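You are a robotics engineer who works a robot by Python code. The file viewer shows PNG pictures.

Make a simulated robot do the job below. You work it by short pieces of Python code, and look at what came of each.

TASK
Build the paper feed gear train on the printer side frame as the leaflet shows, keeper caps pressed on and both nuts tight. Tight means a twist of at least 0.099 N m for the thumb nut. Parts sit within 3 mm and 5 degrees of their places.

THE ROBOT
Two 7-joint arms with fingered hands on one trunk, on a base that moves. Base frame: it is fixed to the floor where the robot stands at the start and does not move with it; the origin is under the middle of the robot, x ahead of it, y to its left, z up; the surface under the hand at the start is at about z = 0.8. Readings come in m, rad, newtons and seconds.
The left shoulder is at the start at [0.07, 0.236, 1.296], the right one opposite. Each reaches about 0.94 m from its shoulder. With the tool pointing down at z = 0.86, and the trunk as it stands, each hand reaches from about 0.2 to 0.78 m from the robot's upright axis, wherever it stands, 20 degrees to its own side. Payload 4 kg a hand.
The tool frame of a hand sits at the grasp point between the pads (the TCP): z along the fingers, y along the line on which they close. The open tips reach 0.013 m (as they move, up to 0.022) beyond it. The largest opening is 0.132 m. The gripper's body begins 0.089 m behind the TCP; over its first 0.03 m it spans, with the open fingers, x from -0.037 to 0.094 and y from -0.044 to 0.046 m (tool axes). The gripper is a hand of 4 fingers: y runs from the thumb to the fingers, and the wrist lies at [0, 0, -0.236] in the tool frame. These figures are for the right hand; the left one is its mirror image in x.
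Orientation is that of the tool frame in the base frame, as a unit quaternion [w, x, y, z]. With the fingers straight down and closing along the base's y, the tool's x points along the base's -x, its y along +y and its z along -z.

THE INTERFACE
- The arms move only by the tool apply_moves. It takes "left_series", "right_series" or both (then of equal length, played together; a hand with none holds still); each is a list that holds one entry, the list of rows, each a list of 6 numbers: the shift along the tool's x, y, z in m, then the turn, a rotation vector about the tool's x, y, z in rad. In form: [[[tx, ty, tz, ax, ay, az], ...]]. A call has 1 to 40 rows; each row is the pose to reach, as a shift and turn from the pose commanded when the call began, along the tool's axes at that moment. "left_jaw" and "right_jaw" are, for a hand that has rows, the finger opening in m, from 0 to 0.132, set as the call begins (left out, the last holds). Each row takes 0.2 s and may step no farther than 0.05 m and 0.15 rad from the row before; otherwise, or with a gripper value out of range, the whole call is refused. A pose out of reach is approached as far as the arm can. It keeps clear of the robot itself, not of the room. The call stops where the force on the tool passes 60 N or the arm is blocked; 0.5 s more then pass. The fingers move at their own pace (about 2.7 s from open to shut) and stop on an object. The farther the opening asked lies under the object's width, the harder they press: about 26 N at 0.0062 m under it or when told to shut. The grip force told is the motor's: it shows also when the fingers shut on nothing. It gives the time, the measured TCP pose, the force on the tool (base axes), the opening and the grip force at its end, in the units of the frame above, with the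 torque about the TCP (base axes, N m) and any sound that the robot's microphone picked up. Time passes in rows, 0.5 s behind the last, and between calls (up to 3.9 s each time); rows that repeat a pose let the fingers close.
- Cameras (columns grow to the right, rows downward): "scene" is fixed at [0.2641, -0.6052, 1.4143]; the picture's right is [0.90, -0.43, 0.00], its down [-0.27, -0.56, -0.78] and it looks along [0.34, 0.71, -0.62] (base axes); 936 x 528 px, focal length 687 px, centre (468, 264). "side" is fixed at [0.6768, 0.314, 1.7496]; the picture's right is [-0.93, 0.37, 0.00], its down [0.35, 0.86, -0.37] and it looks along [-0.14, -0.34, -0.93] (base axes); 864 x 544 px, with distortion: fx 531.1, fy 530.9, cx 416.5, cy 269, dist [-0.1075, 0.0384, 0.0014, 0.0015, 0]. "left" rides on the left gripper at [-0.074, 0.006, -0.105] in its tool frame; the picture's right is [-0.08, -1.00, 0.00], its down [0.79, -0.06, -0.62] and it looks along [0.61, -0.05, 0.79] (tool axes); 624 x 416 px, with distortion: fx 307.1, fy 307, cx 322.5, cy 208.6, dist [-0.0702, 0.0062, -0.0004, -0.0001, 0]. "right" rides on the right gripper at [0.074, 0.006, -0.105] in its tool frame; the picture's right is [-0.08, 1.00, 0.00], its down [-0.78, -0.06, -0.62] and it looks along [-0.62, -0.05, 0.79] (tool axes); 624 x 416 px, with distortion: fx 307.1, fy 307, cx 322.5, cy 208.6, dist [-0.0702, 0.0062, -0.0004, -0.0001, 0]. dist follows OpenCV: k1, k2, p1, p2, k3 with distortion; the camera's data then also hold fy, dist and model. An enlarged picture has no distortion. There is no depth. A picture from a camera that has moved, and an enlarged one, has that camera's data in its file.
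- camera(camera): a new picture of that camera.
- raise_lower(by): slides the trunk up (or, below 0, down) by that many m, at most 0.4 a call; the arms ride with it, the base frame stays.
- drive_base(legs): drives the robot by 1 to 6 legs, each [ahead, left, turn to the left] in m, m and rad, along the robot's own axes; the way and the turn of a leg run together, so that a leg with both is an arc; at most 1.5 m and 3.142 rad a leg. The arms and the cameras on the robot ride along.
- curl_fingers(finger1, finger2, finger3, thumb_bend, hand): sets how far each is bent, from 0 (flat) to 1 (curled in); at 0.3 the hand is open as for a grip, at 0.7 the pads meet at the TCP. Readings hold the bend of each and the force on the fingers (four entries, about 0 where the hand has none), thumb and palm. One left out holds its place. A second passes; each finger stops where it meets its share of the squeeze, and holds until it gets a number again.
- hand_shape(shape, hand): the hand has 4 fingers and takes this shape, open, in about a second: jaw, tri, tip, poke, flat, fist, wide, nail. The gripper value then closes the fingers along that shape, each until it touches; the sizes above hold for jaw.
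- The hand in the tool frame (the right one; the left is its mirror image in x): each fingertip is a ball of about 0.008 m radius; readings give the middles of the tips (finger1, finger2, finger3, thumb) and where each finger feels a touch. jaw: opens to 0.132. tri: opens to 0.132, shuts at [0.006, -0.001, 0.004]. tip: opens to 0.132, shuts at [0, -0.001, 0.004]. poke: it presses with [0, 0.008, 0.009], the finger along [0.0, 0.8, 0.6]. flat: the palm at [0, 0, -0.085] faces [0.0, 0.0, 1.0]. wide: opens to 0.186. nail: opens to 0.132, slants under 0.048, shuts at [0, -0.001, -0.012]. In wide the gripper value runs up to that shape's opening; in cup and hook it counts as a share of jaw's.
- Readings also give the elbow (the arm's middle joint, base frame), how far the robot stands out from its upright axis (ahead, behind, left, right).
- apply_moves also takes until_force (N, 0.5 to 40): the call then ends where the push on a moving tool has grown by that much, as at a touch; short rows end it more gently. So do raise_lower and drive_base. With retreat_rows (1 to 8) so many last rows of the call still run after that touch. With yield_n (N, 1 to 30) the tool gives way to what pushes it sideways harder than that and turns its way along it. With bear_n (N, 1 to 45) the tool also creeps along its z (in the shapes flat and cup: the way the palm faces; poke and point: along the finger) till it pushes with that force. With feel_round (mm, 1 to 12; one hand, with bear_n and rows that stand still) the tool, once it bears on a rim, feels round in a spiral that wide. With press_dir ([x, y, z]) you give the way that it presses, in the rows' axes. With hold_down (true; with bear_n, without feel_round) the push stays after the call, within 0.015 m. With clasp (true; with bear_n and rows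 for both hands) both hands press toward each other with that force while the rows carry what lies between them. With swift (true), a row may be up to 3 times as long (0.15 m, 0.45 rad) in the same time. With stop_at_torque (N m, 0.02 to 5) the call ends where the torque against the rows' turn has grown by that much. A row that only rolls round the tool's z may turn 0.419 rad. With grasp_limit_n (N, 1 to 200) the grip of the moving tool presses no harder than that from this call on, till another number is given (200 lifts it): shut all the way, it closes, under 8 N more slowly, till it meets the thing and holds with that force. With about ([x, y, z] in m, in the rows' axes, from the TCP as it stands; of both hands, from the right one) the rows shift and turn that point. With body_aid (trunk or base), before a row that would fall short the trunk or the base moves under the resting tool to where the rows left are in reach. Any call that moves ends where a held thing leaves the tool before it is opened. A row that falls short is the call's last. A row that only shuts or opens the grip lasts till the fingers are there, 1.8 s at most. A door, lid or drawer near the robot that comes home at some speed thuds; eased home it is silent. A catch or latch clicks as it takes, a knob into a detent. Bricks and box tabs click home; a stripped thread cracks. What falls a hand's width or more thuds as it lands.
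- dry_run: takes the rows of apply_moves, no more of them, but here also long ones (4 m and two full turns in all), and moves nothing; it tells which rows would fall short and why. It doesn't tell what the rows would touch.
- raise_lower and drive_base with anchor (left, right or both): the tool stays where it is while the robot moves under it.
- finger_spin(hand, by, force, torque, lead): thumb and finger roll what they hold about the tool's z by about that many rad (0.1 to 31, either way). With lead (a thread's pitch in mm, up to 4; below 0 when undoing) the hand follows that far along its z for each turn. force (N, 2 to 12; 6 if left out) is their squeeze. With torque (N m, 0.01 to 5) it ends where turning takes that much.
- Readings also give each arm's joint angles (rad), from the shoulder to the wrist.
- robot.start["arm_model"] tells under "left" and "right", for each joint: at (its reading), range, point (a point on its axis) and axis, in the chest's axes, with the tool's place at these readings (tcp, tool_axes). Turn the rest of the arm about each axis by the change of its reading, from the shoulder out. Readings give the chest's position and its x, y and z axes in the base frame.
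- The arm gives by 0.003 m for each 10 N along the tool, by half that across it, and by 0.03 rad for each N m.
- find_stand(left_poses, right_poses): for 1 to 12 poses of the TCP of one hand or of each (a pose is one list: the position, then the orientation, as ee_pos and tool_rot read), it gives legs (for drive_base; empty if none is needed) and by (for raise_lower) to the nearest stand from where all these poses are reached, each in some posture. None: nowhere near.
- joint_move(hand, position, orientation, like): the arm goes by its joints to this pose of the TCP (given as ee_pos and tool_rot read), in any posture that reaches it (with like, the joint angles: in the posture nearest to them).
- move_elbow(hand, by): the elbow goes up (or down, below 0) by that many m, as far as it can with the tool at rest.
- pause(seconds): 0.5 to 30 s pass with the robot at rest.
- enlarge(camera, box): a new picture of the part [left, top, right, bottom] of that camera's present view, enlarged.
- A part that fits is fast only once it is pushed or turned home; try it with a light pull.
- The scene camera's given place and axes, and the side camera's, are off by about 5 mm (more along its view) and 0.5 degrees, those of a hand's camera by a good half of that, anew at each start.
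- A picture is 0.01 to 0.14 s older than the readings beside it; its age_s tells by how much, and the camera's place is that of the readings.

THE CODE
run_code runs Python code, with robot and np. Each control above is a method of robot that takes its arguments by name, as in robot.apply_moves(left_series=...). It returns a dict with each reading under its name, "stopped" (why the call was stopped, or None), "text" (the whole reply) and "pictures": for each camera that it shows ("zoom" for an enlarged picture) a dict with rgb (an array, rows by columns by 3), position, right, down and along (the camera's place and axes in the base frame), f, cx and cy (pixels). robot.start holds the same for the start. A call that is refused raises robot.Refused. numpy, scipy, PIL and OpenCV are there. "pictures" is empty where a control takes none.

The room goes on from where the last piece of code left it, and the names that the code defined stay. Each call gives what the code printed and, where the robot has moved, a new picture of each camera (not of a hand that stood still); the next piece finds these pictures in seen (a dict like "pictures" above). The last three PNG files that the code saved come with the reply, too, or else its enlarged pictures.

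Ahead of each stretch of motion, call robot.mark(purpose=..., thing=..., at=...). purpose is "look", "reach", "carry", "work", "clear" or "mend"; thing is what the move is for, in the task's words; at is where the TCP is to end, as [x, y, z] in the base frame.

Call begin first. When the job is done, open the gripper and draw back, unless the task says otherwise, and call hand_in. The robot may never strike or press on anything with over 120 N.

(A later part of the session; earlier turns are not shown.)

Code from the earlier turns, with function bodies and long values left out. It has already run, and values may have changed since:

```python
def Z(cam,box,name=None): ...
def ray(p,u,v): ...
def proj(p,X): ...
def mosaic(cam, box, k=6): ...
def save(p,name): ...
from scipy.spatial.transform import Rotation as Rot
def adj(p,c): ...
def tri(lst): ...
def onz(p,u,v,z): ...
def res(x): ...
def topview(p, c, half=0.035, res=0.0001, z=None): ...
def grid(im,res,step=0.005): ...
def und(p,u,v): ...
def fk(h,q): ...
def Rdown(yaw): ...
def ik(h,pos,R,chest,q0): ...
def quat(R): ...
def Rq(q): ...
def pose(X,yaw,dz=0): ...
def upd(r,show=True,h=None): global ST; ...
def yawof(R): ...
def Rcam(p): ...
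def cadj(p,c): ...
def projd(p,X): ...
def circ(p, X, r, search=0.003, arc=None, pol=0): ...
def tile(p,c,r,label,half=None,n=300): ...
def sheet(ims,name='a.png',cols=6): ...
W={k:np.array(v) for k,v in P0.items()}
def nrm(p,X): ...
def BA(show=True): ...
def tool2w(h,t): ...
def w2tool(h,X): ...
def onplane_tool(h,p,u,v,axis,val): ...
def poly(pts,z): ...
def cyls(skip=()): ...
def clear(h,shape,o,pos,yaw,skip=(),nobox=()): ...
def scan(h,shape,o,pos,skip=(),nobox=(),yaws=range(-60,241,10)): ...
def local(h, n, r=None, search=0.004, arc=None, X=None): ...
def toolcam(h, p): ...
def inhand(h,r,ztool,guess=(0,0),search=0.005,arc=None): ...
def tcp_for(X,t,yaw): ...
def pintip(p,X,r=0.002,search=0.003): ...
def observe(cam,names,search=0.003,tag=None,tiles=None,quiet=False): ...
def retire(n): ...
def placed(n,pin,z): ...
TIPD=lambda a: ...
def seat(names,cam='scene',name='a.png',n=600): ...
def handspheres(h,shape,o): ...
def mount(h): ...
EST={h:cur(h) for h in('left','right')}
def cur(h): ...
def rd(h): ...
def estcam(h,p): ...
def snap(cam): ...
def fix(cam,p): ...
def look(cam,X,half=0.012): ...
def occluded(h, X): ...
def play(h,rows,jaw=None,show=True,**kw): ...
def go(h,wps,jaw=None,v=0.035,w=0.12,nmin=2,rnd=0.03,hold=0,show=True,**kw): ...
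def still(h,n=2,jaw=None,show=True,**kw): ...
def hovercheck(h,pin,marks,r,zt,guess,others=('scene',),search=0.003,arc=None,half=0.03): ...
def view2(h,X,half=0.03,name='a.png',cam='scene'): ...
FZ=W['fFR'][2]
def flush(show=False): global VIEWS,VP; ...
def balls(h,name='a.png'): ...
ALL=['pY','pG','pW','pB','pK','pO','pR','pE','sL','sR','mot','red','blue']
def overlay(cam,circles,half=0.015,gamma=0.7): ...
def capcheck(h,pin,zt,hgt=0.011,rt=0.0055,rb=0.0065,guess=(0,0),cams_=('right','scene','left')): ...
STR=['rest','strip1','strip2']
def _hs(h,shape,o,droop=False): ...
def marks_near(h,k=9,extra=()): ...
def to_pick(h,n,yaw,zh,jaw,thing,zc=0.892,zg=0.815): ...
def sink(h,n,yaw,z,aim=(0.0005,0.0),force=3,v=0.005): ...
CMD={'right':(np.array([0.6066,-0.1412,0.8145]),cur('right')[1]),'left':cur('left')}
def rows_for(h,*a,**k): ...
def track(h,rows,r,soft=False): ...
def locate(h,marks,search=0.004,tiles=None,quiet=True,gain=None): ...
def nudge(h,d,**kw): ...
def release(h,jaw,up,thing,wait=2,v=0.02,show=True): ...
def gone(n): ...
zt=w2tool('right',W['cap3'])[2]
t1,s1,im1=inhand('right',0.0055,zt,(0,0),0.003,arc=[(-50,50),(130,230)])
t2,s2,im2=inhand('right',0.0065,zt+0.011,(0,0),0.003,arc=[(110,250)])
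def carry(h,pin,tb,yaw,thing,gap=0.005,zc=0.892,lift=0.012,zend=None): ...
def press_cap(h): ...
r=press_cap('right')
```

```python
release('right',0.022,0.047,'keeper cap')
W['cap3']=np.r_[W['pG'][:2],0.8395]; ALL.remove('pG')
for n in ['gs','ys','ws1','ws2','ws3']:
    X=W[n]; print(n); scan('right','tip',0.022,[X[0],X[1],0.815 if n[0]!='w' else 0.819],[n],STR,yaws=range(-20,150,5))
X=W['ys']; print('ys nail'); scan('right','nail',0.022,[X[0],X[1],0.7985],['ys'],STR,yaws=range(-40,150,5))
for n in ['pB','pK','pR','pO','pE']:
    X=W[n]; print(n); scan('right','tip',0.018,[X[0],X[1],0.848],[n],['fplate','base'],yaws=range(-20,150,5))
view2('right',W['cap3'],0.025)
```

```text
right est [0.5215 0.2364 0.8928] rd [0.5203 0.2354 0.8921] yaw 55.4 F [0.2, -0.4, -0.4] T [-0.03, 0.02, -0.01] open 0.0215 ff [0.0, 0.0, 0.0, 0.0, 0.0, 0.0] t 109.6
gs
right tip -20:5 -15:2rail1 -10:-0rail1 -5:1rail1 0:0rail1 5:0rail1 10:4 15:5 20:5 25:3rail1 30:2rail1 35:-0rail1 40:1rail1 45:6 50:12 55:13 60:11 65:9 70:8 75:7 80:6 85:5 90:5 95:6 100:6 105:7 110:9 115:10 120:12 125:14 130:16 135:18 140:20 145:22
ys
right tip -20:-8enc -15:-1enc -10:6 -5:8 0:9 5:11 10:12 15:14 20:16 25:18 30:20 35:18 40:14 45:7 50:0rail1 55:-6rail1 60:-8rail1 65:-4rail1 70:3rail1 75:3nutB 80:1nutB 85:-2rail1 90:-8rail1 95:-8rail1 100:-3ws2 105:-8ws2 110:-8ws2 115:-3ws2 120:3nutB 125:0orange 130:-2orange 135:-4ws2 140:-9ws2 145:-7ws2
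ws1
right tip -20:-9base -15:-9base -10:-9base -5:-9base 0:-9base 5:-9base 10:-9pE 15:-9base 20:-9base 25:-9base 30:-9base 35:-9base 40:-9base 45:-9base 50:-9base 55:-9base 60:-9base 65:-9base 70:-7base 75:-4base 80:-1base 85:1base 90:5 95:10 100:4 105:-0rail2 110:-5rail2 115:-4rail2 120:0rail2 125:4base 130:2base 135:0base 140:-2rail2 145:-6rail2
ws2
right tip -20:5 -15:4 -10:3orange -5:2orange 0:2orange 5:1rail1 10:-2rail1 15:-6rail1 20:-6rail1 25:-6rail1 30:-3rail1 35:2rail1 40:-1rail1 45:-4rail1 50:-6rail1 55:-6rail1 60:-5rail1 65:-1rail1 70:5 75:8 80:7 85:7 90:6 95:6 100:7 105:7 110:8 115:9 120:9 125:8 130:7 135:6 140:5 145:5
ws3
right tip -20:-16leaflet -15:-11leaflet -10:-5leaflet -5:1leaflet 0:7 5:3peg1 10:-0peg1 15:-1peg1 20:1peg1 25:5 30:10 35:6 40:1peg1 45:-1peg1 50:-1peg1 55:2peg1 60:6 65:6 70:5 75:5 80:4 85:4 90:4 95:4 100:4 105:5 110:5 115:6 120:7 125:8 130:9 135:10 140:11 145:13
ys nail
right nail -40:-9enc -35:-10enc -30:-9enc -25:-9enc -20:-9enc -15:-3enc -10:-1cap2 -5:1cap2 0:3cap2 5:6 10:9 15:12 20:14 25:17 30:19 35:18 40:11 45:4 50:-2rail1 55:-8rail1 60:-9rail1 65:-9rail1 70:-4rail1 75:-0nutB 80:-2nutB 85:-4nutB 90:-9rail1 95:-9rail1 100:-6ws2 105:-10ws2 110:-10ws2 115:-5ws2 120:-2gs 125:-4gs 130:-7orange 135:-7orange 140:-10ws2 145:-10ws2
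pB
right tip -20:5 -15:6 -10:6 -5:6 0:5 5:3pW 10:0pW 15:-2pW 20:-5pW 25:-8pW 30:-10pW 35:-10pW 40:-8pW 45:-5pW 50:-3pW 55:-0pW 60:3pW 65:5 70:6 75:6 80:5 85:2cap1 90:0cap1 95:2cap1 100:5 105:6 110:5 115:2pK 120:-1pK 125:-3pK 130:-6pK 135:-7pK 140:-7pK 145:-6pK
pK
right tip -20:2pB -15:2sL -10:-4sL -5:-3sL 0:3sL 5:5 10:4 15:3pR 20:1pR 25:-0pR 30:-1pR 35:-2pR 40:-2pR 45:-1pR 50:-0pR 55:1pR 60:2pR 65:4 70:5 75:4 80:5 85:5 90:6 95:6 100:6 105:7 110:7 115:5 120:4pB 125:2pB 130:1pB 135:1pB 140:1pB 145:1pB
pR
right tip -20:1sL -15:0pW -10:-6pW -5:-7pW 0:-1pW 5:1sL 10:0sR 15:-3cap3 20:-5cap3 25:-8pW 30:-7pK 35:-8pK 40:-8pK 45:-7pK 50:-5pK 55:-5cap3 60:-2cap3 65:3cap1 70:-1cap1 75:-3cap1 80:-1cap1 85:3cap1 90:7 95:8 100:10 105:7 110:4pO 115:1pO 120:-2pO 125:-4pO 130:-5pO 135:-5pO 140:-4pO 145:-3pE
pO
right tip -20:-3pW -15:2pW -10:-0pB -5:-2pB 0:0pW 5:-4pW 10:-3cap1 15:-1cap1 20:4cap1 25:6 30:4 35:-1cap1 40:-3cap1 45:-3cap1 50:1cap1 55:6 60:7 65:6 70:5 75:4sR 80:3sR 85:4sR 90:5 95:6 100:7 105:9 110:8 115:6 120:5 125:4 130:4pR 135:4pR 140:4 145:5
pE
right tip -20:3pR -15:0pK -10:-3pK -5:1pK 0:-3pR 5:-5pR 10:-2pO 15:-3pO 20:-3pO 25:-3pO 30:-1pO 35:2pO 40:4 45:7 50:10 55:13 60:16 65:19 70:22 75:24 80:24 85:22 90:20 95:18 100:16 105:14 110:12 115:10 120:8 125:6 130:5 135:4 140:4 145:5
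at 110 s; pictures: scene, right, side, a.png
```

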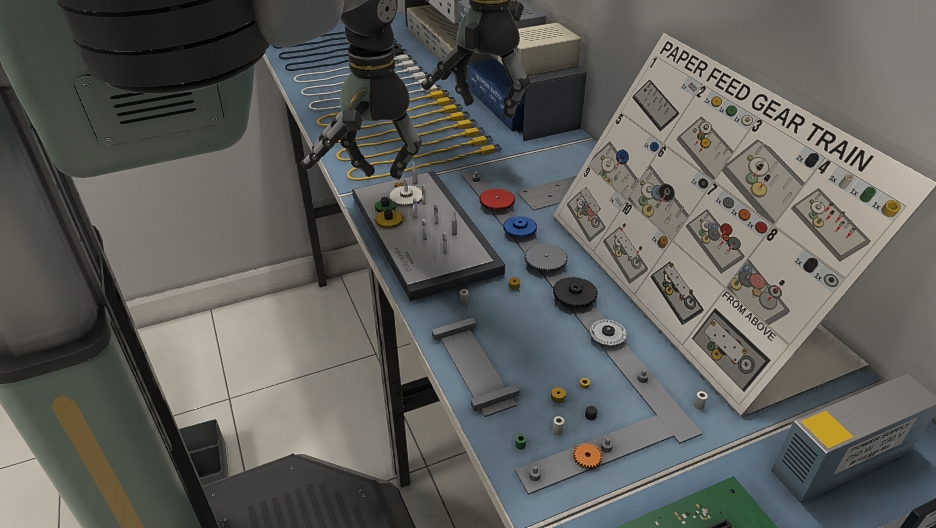

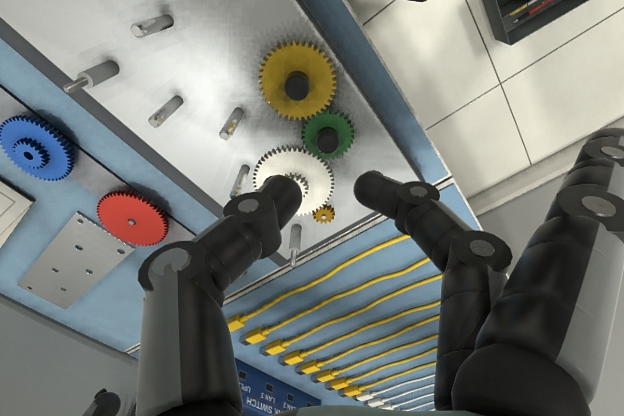

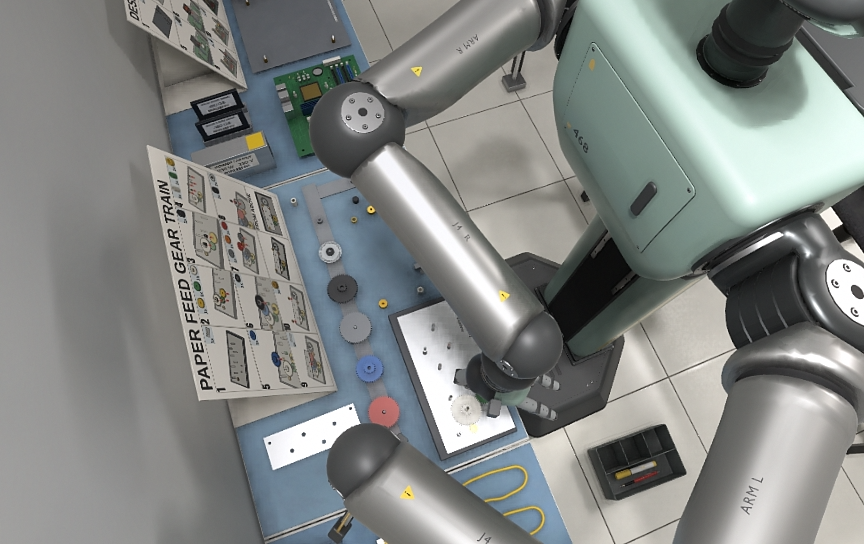

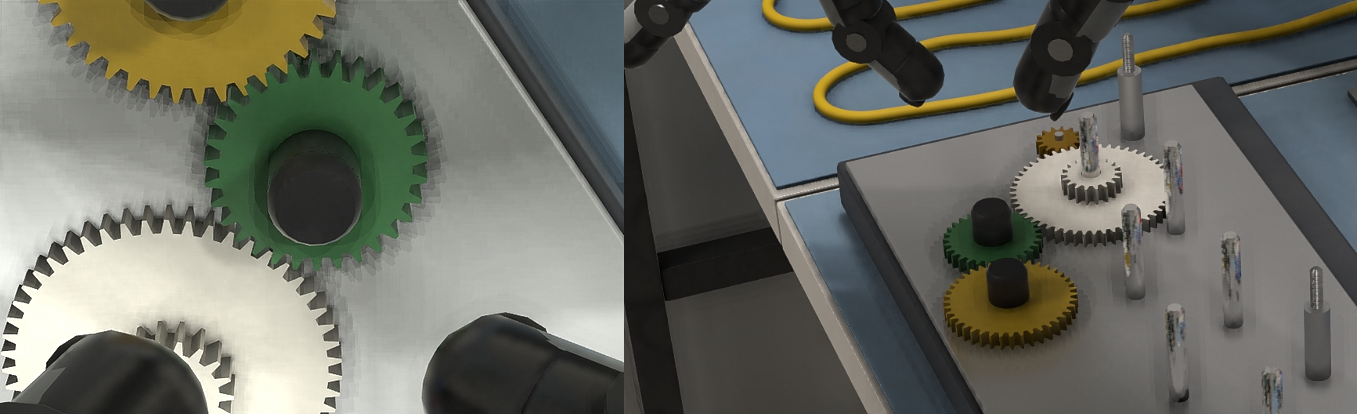

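```python
def grip(h,t,aim=(0.0002,-0.0002),force=6,n=4,k=0.7):
    d=np.array([t[0]-aim[0],t[1]-aim[1]])*k
    # aim relative to what is seen: the last stop's own error is partly given back
    e=CMD[h][1].T@(EST[h][0]-CMD[h][0]); d=d+k*e[:2]*0.7
    if np.linalg.norm(d)<0.0005: r=still(h,1,jaw=0.0,grasp_limit_n=force)
    else: r=play(h,[[float(d[0]),float(d[1]),0.0,0,0,0]]*n,jaw=0.0,grasp_limit_n=force)
    print(' tips',r[h+'_fingertips']); return r
def held(h,n,hgt,rb,rt=0.00322,name='a.png'):
    global zt,t1,t2
    locate(h,[m for m in marks_near(h) if m!=n]); t=w2tool(h,W[n]); zt=t[2]
    t1,s1,im1=inhand(h,rt,zt,(0,0),0.003); t2,s2,im2=inhand(h,rb,zt+hgt,t1[:2],0.002,arc=[(110,250)] if h=='right' else [(-70,70)]); print('was',t,'top',t1,round(s1,1),'bottom',t2,round(s2,1))
    a=look(h,tool2w(h,t1),0.02)['rgb']
    save(np.hstack([im1,im2,a[:400]]),name)
to_pick('right','ws1',95,0.842,0.024,'white spacer',zg=0.818)
t=sink('right','ws1',95,0.818,aim=(0.0002,0))
grip('right',t); held('right','ws1',0.018,0.0057)
```

```text
right est [0.5488 0.0163 0.842 ] rd [0.5481 0.0147 0.8391] yaw 94.9 F [-0.5, -0.3, 1.1] T [0.02, -0.04, 0.01] open 0.0232 ff [0.0, 0.0, 0.0, 0.2, 0.1, 0.0] t 112.3
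 locate ['ws1', 'nutA', 'pE', 'sR', 'pO', 'grey', 'blue'] pos [0.5476 0.0157 0.841 ] seen-aim mm [-1.3 -0.6 -1. ] rot [-1.5  5.9 -3.3] gain 0.50
ws1 in tool [-0.0005 -0.0015  0.0237]
right est [0.5488 0.0165 0.818 ] rd [0.5487 0.0148 0.818 ] yaw 94.9 F [0.2, -0.1, 0.9] T [0.01, -0.02, 0.01] open 0.0232 ff [0.1, 0.0, 0.0, 0.0, 0.0, 0.0] t 113.9
 locate ['ws1', 'nutA', 'grey'] pos [0.5488 0.016  0.8183] seen-aim mm [ 0.  -0.6  0.3] rot [ 0.   0.7 -2.4] gain 0.35
ws1 in tool [-0.0004 -0.      0.001 ] tips [[0.0228, 0.1018, -0.011], [0.0003, 0.0199, 0.0049], [-0.0228, 0.1024, -0.0117], [0.0005, -0.0218, 0.004]]
right est [0.5488 0.0163 0.8181] rd [0.5488 0.0148 0.8182] yaw 94.9 F [-0.2, 0.3, 0.1] T [0.03, -0.03, -0.04] open 0.0047 ff [0.0, 6.0, 0.0, 0.1, 6.0, 0.0] t 115.4
 tips [[0.0226, 0.0942, -0.0052], [0.0004, 0.0121, 0.0061], [-0.022, 0.094, -0.005], [-0.0004, -0.0113, 0.004]]
 locate ['nutA', 'grey'] pos [0.5489 0.0161 0.8184] seen-aim mm [ 0.1 -0.3  0.3] rot [ 0.2 -0.7 -2.4] gain 0.28
was [-0.0003  0.      0.0011] top [-0.0006  0.0014  0.0011] 5.8 bottom [-0.0008  0.      0.0191] 8.4
at 115 s; pictures: scene, right, side, a.png
```

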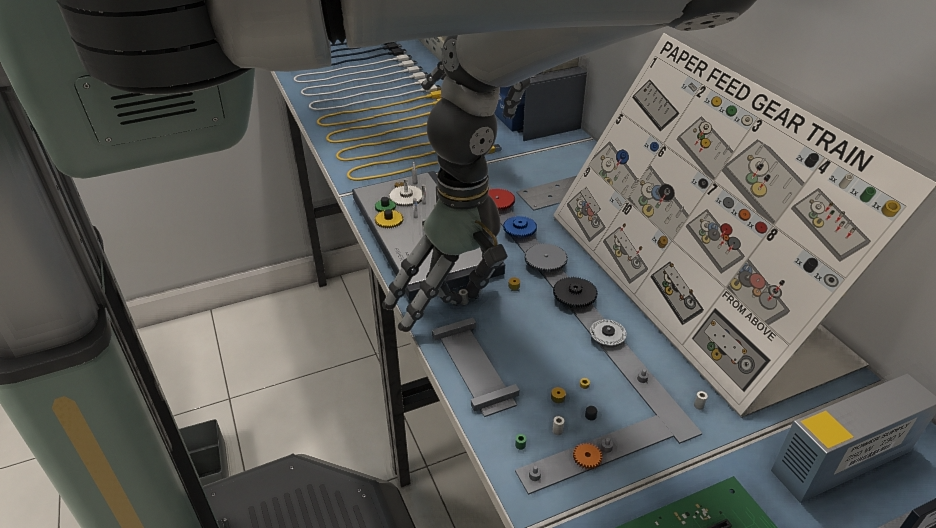

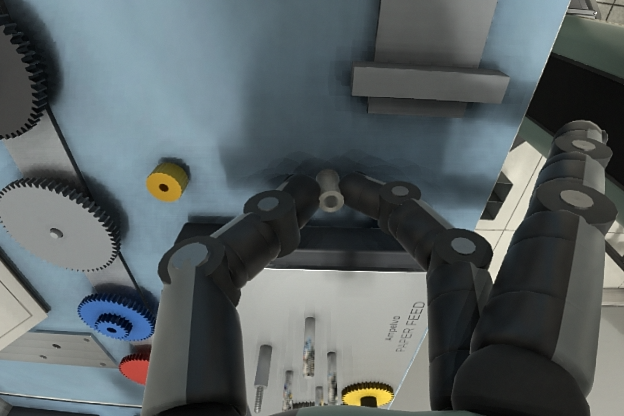

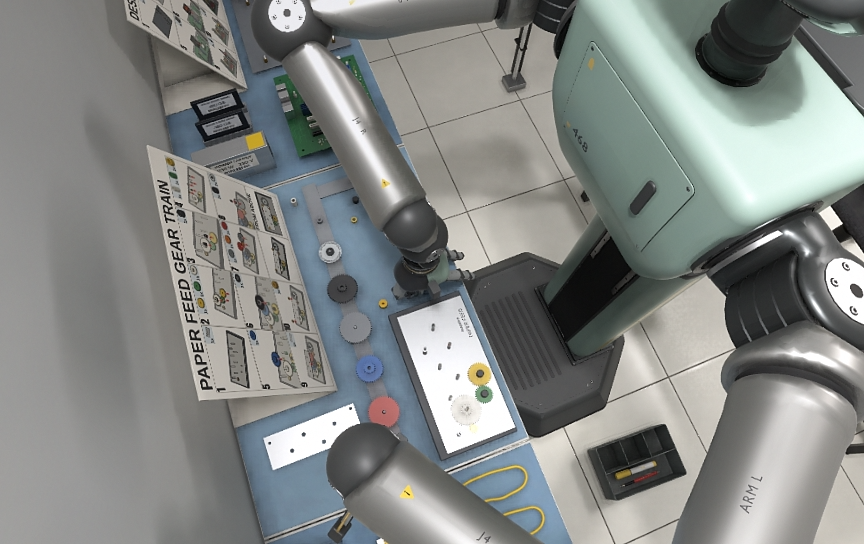

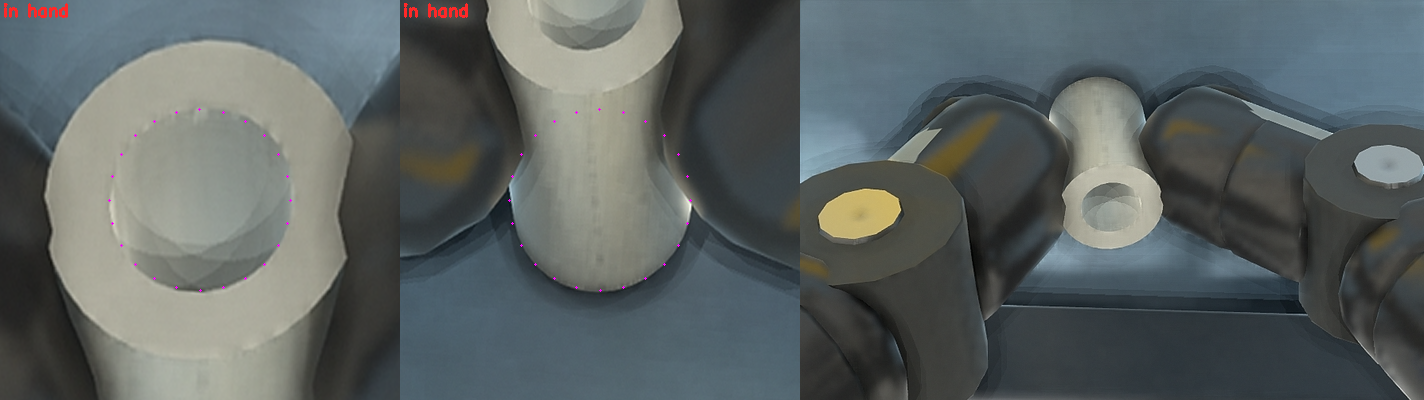

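```python
def upright(yaw,t1,t2,k=1.0):
    a=np.array(t2)-np.array(t1); a/=np.linalg.norm(a); ax=np.cross(a,[0,0,1.]); s=np.linalg.norm(ax)
    return Rdown(np.radians(yaw))@Rot.from_rotvec(ax/(s+1e-12)*np.arcsin(s)*k).as_matrix()
def carry(h,pin,tb,R,thing,gap=0.005,zc=0.892,zend=None):
    if np.ndim(R)==0: R=Rdown(np.radians(R))
    p0,R0=CMD[h]; tg=W[pin]+[0,0,gap]-R@np.array(tb)
    robot.mark(purpose='carry',thing=thing,at=[float(tg[0]),float(tg[1]),float(zend or tg[2]-gap-0.007)])
    zc=max(zc,tg[2]+0.018)
    rows=rows_for(h,[(p0+[0,0,zc-p0[2]],R0),([tg[0],tg[1],zc],R),(tg,R)],v=0.04,rnd=0.036)
    first=[[0,0,-0.003,0,0,0]] if np.linalg.norm(rows[0][:3])>0.005 else []
    return play(h,first+rows)
def tubecheck(h,pin,hgt,rb=0.0057,rt=0.00322,cams_=('right','scene','left'),z=None):
    global t1,t2
    z=zt if z is None else z
    locate(h,[n for n in marks_near(h,10) if n!=pin])
    t1,s1,_=inhand(h,rt,z,t1[:2],0.003); t2,s2,_=inhand(h,rb,z+hgt,t2[:2],0.003,arc=[(110,250)] if h=='right' else [(-70,70)])
    a,b=tool2w(h,t1)-W[pin],tool2w(h,t2)-W[pin]
    print('top',t1,round(s1,1),'bottom',t2,round(s2,1),'top-pin',np.round(a*1000,2),'bottom-pin',np.round(b*1000,2),'by aim',np.round((CMD[h][0]+CMD[h][1]@t2-W[pin])*1000,2))
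    cs=[(tool2w(h,t2),rb),(W[pin],0.002),(tool2w(h,t1),rt)]
    save(np.hstack([overlay(c,cs,half=max(0.015,hgt*1.3)) for c in cams_]),'a.png'); return b
gone('ws1')
carry('right','pR',t2,upright(97,t1,t2),'white spacer',zend=0.846)
e=tubecheck('right','pR',0.018)
```

```text
right est [0.576  0.1656 0.8803] rd [0.575  0.1669 0.8778] yaw 97.1 F [0.3, 0.3, -0.2] T [0.01, -0.04, 0.02] open 0.0057 ff [0.0, 6.4, 0.0, 0.0, 6.4, 0.1] t 118.2
 locate ['sR', 'pO', 'pB', 'pE', 'pW', 'sL', 'mot', 'blue', 'red'] pos [0.5757 0.1667 0.8793] seen-aim mm [-0.2  1.1 -1. ] rot [ 1.1 -1.4  1.4] gain 0.38
top [-0.0007  0.0012  0.0011] 8.0 bottom [-0.0008  0.0001  0.0191] 6.0 top-pin [-0.12  1.2  22.08] bottom-pin [-0.29  1.16  4.04] by aim [-0.15  0.48  4.63]
at 118 s; pictures: scene, right, side, a.png
```

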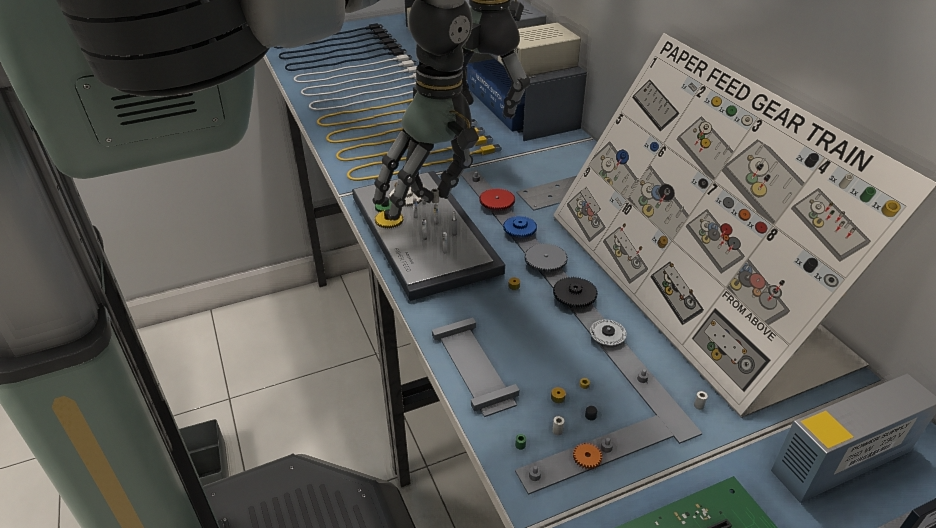

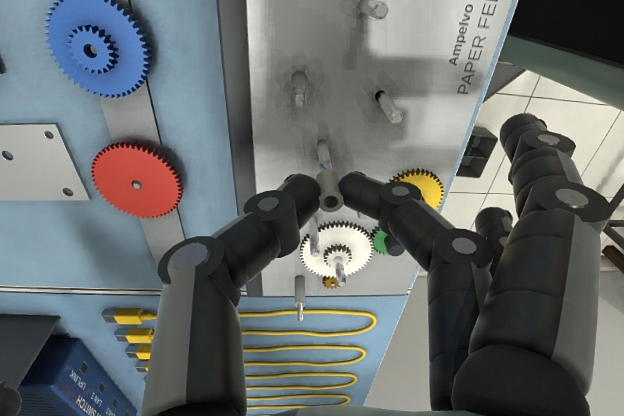

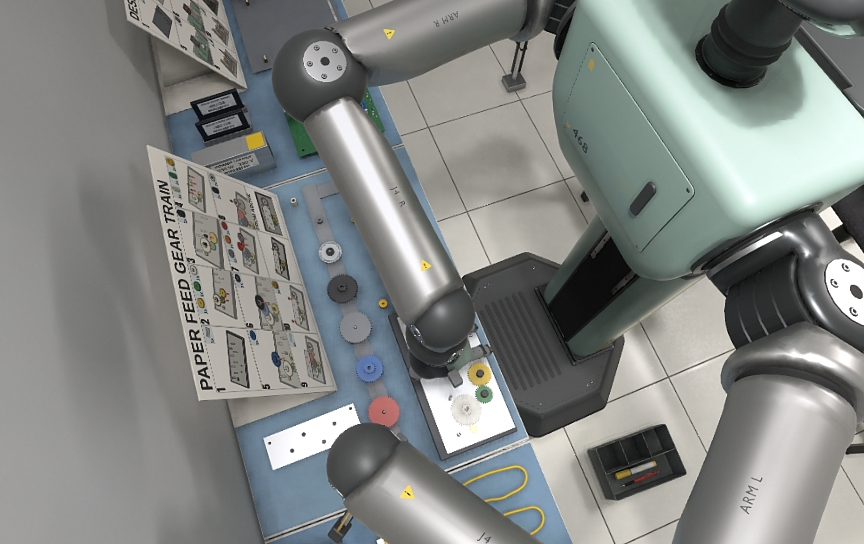

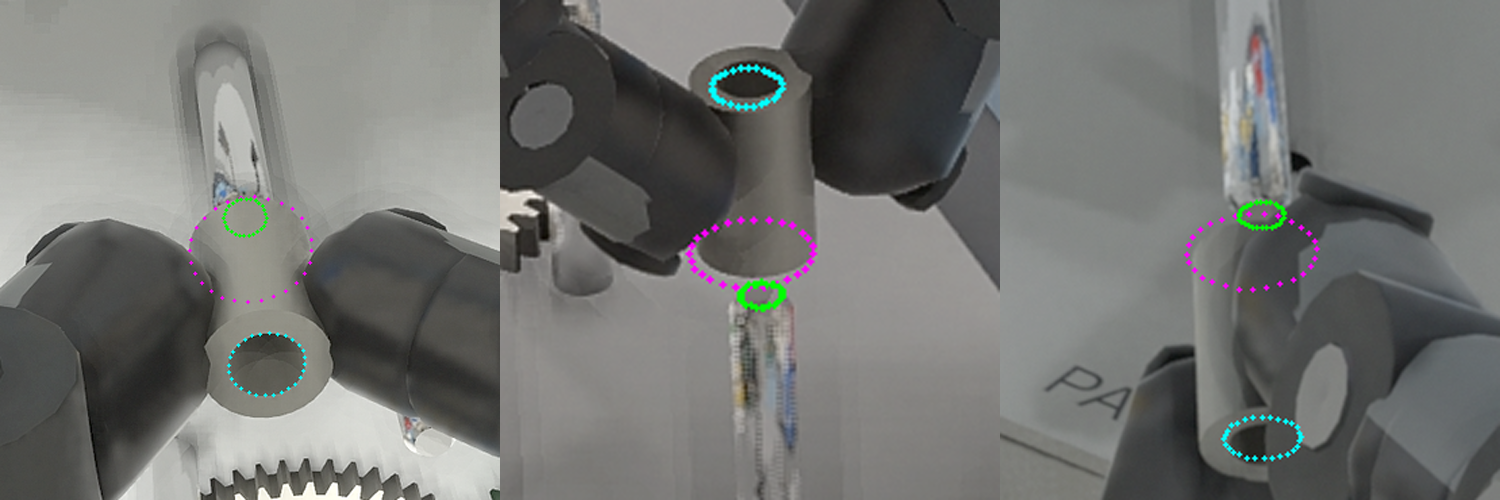

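```python
def insert(h,dx,dy,depth,force=4,slow=0.009,v=0.005):
    p0,R0=CMD[h]; zs=[-0.0015]; 
    while zs[-1]>-depth+1e-6: zs.append(max(-depth,zs[-1]-(0.002 if zs[-1]>-slow else (0.0035 if zs[-1]>-slow-0.003 else v))))
    rows=[[float(a) for a in np.r_[R0.T@np.array([dx,dy,z]),0,0,0]] for z in zs]
    return play(h,rows,until_force=force)
r=insert('right',0.0002,-0.0004,0.034)
e=tubecheck('right','pR',0.018)
```

```text
right est [0.5761 0.1656 0.8459] rd [0.5753 0.1655 0.8458] yaw 97.1 F [0.2, 0.9, 0.4] T [-0.01, -0.02, 0.03] open 0.0061 ff [0.0, 6.7, 0.0, 0.0, 6.2, 0.1] t 120.7
 locate ['pK', 'sR', 'pB', 'pW', 'sL', 'mot', 'red'] pos [0.576  0.1656 0.846 ] seen-aim mm [-0.1 -0.   0.1] rot [-0.3  0.1  1.7] gain 0.30
top [-0.0027  0.0017  0.0011] 7.0 bottom [0.0005 0.0003 0.0191] 6.4 top-pin [ -0.59   2.06 -11.18] bottom-pin [ -0.03  -1.33 -29.2 ] by aim [  0.02  -1.31 -29.3 ]
at 121 s; pictures: scene, right, side, a.png
```

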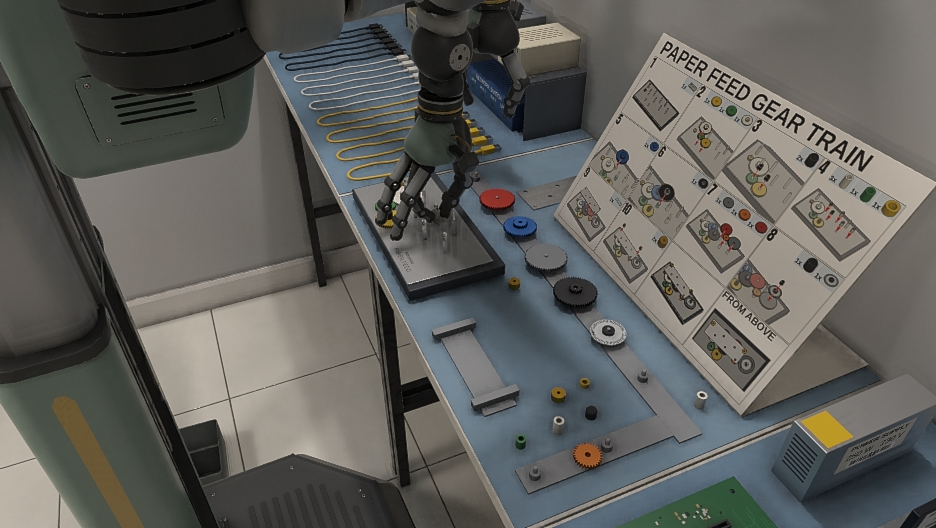

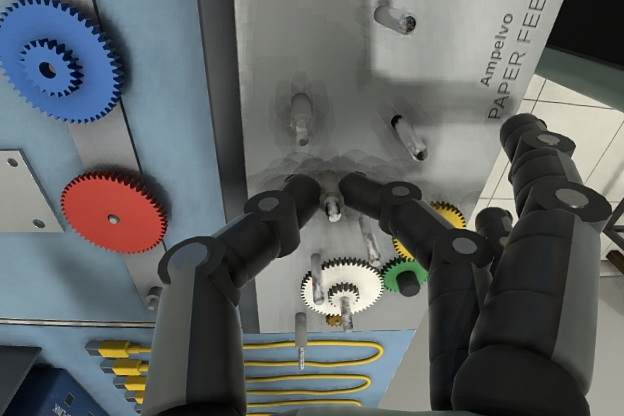

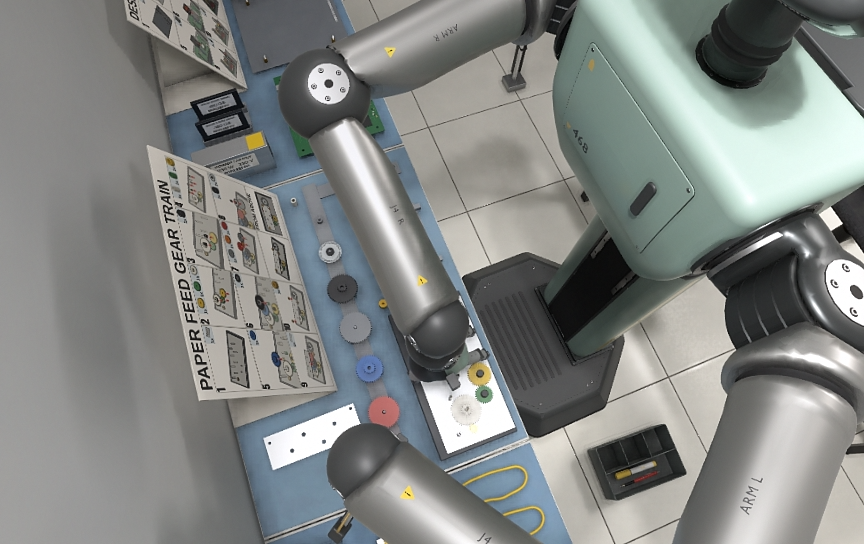

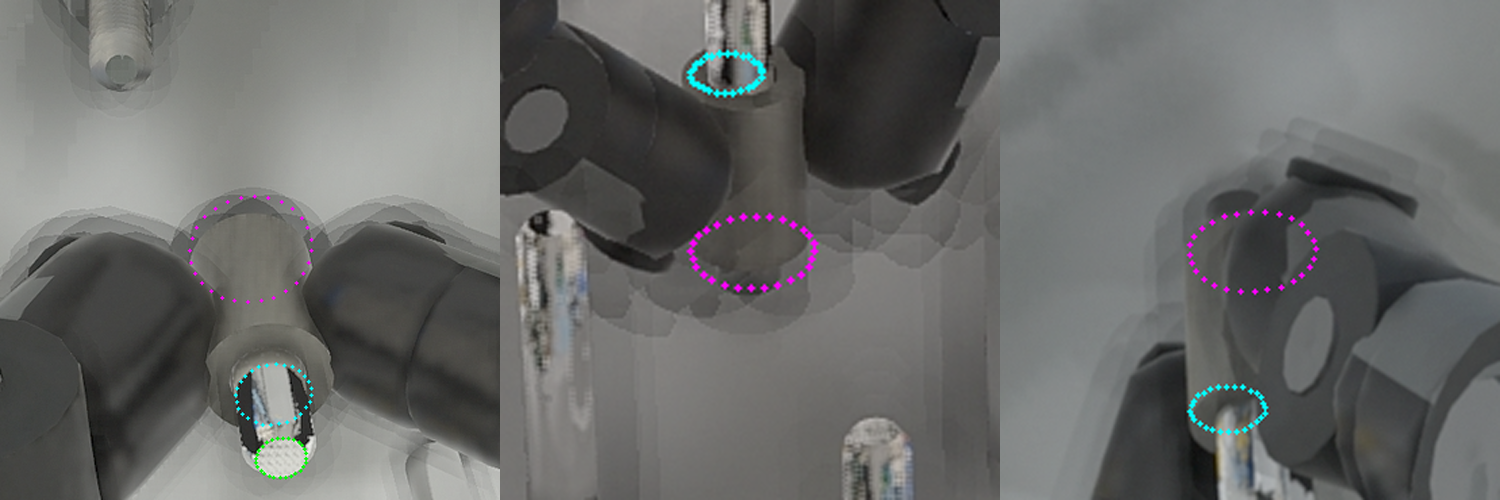

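```python
release('right',0.02,0.046,'white spacer')
W['ws1']=np.r_[W['pR'][:2],FZ+0.018]
to_pick('right','ws2',80,0.842,0.024,'white spacer',zg=0.818)
t=sink('right','ws2',80,0.818,aim=(0.0002,0.0005))
grip('right',t,aim=(0.0002,0.0005)); held('right','ws2',0.018,0.0057)
```

```text
right est [0.5761 0.1656 0.8919] rd [0.5756 0.1655 0.8918] yaw 97.1 F [0.0, 1.0, 0.2] T [0.03, 0.01, 0.0] open 0.018 ff [0.0, 0.1, 0.0, 0.1, 0.1, 0.1] t 124.0
right est [ 0.5518 -0.2156  0.842 ] rd [ 0.5527 -0.2169  0.8433] yaw 80.2 F [-0.5, 0.5, 0.5] T [-0.01, -0.01, 0.01] open 0.0214 ff [0.0, 0.0, 0.1, 0.0, 0.0, 0.1] t 128.0
 locate ['ws2', 'nutB', 'gs', 'orange', 'ws3'] pos [ 0.5518 -0.2154  0.843 ] seen-aim mm [-0.   0.2  1. ] rot [-4.5  2.1  2.5] gain 0.67
ws2 in tool [ 0.     -0.0001  0.0258]
right est [ 0.5524 -0.2155  0.818 ] rd [ 0.5518 -0.2167  0.8178] yaw 79.7 F [-0.5, 0.3, 0.2] T [0.02, 0.0, -0.02] open 0.0214 ff [0.0, 0.0, 0.0, 0.1, 0.0, 0.1] t 129.5
 locate ['ws2', 'nutB', 'orange', 'gs'] pos [ 0.5523 -0.2152  0.8183] seen-aim mm [-0.   0.3  0.3] rot [ 3.3  0.3 -5.5] gain 0.42
ws2 in tool [0.0005 0.0004 0.001 ] tips [[0.0222, 0.1008, -0.0103], [-0.0001, 0.0201, 0.0062], [-0.023, 0.0996, -0.0099], [-0.0006, -0.0225, 0.0045]]
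right est [ 0.5523 -0.2154  0.8181] rd [ 0.5517 -0.2166  0.818 ] yaw 79.7 F [0.4, -1.1, 0.6] T [0.04, 0.01, -0.01] open 0.0066 ff [0.1, 5.9, 0.1, 0.0, 5.9, 0.0] t 131.0
 tips [[0.0228, 0.0909, -0.004], [-0.0001, 0.01, 0.0048], [-0.0232, 0.0912, -0.0039], [0.0001, -0.0134, 0.004]]
 locate ['nutB', 'gs', 'orange'] pos [ 0.5523 -0.2152  0.8185] seen-aim mm [-0.1  0.2  0.4] rot [ 2.9 -0.3 -3.5] gain 0.31
was [0.0005 0.0004 0.0012] top [-0.0003 -0.0003  0.0012] 9.2 bottom [-0.0001 -0.0012  0.0192] 9.2
at 131 s; pictures: scene, right, side, a.png
```

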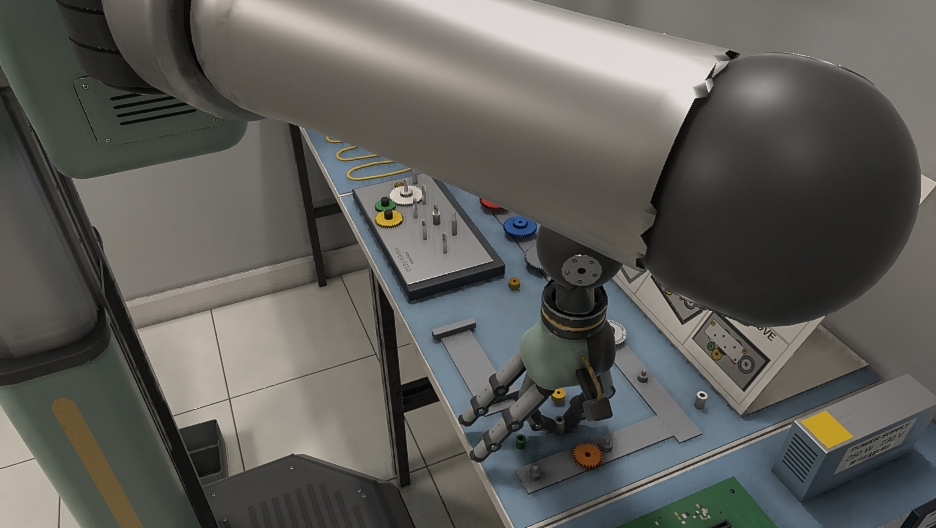

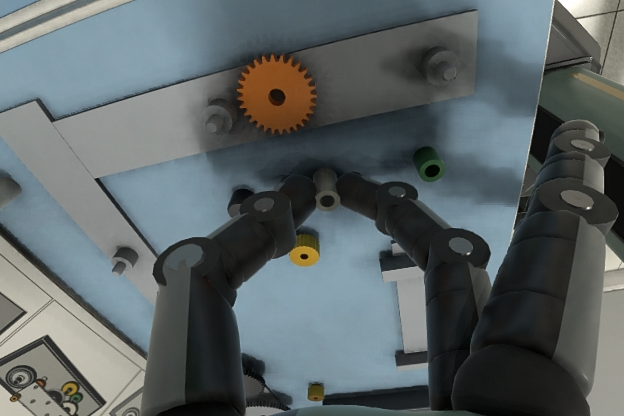

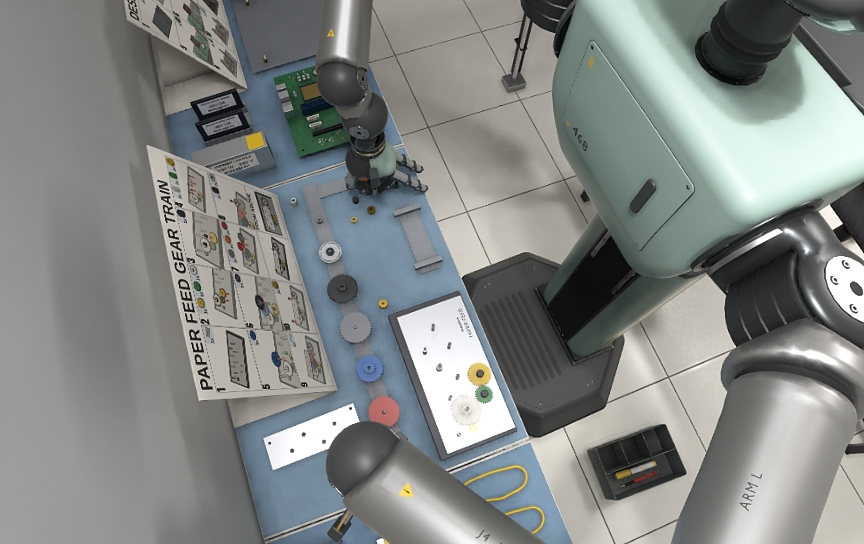

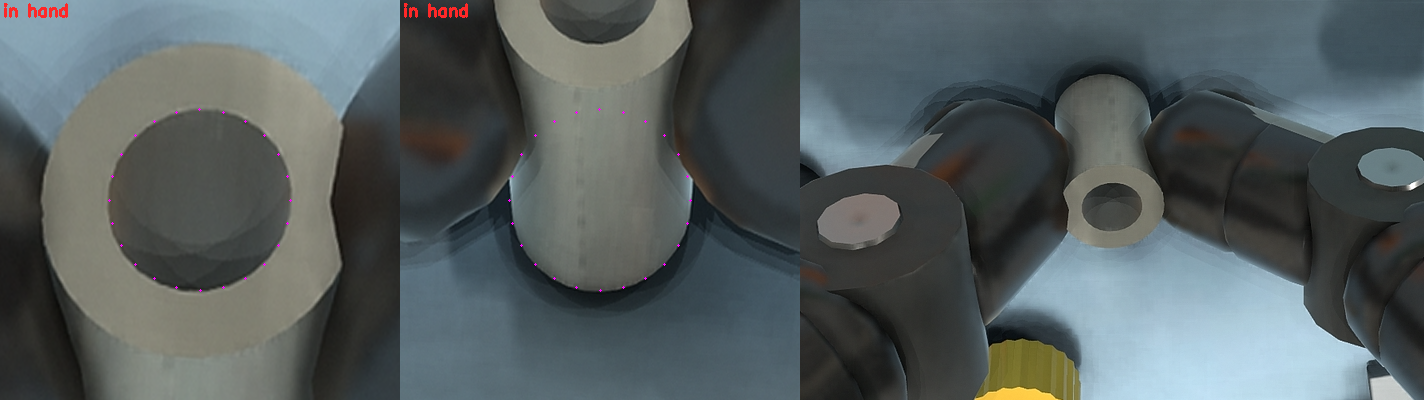

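```python
gone('ws2'); zt-=0.0004
carry('right','pO',t2,upright(100,t1,t2),'white spacer',zend=0.846)
e=tubecheck('right','pO',0.018)
```

```text
right est [0.5444 0.1376 0.8805] rd [0.5423 0.1369 0.8795] yaw 100.4 F [-0.3, -0.2, 0.1] T [-0.01, 0.0, -0.01] open 0.0063 ff [0.0, 5.2, 0.0, 0.0, 5.2, 0.0] t 135.6
 locate ['sR', 'pE', 'pK', 'pB', 'pW', 'sL', 'blue', 'red'] pos [0.543  0.1378 0.8807] seen-aim mm [-1.4  0.2  0.3] rot [-0.4 -3.6  4. ] gain 0.64
top [ 0.0001 -0.0005  0.0008] 8.3 bottom [ 0.0001 -0.0013  0.0188] 7.8 top-pin [-1.15 -0.15 23.67] bottom-pin [-1.15 -0.04  5.65] by aim [-0.7  -0.1   5.56]
at 136 s; pictures: scene, right, side, a.png
```

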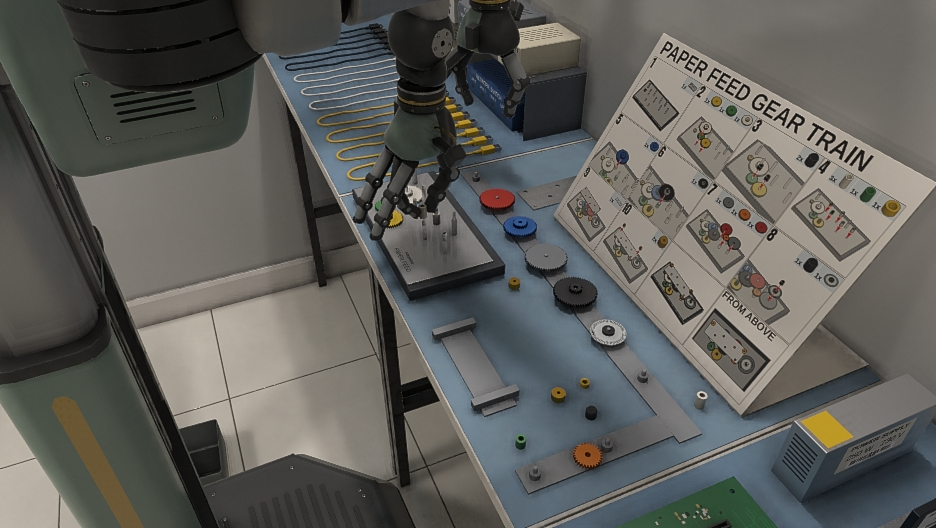

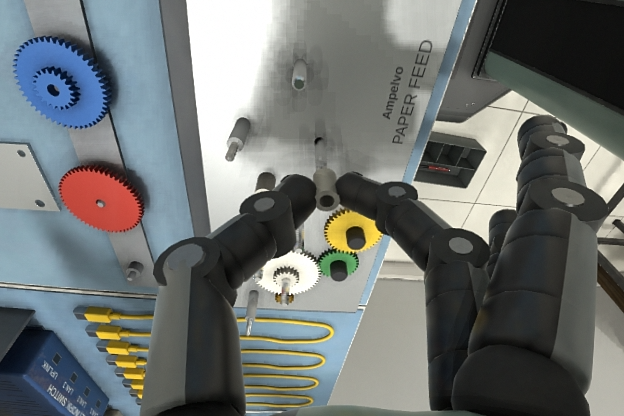

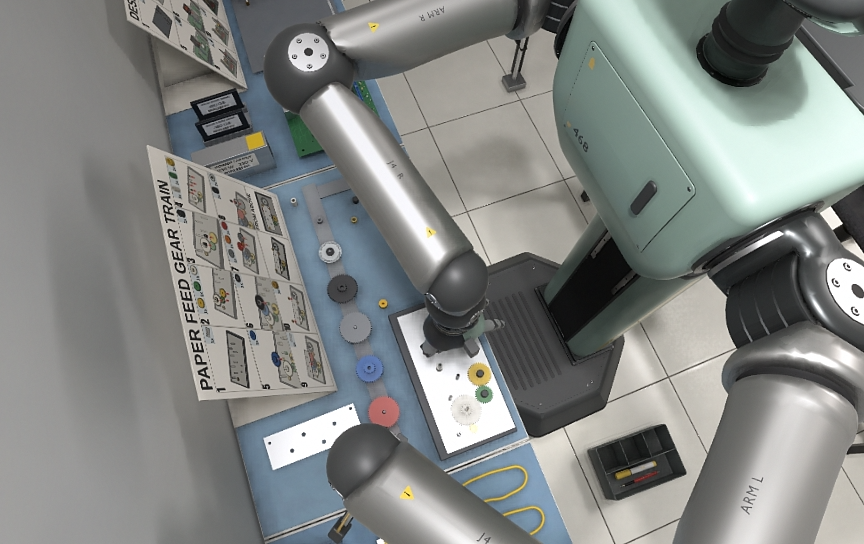

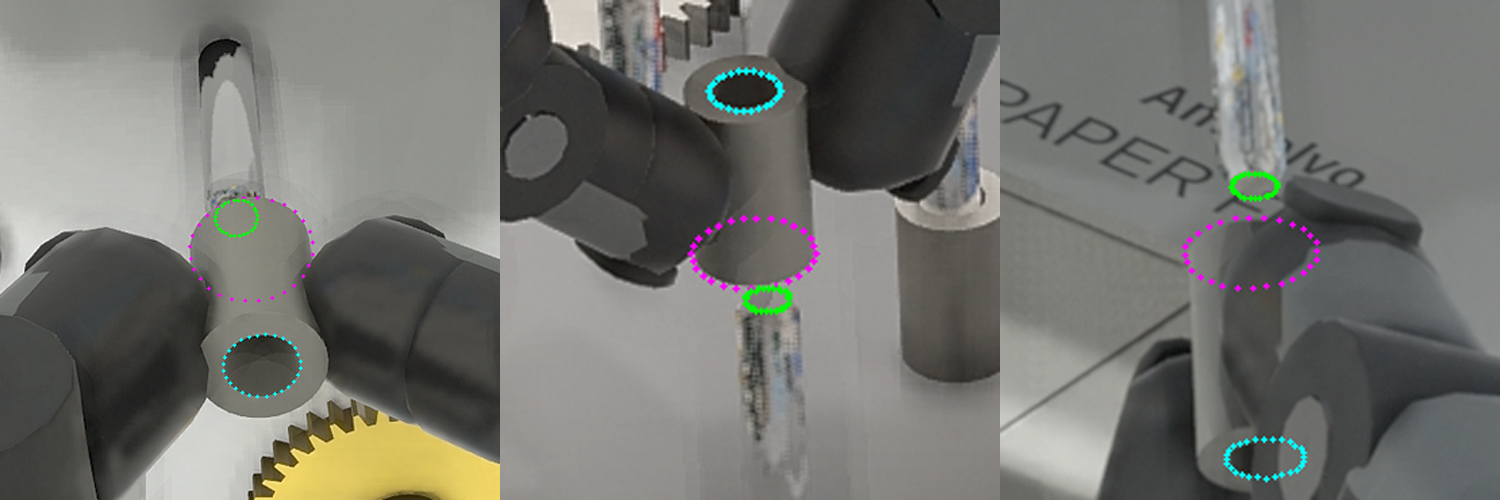

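```python
r=insert('right',0.0007,0.0001,0.035)
view2('right',tool2w('right',t1),0.025)
```

```text
right est [0.5442 0.1378 0.8456] rd [0.5443 0.1358 0.843 ] yaw 100.4 F [0.7, 1.9, 0.5] T [-0.01, -0.01, -0.02] open 0.0062 ff [0.0, 5.3, 0.1, 0.1, 5.9, 0.0] t 138.1
at 138 s; pictures: scene, right, side, a.png
```

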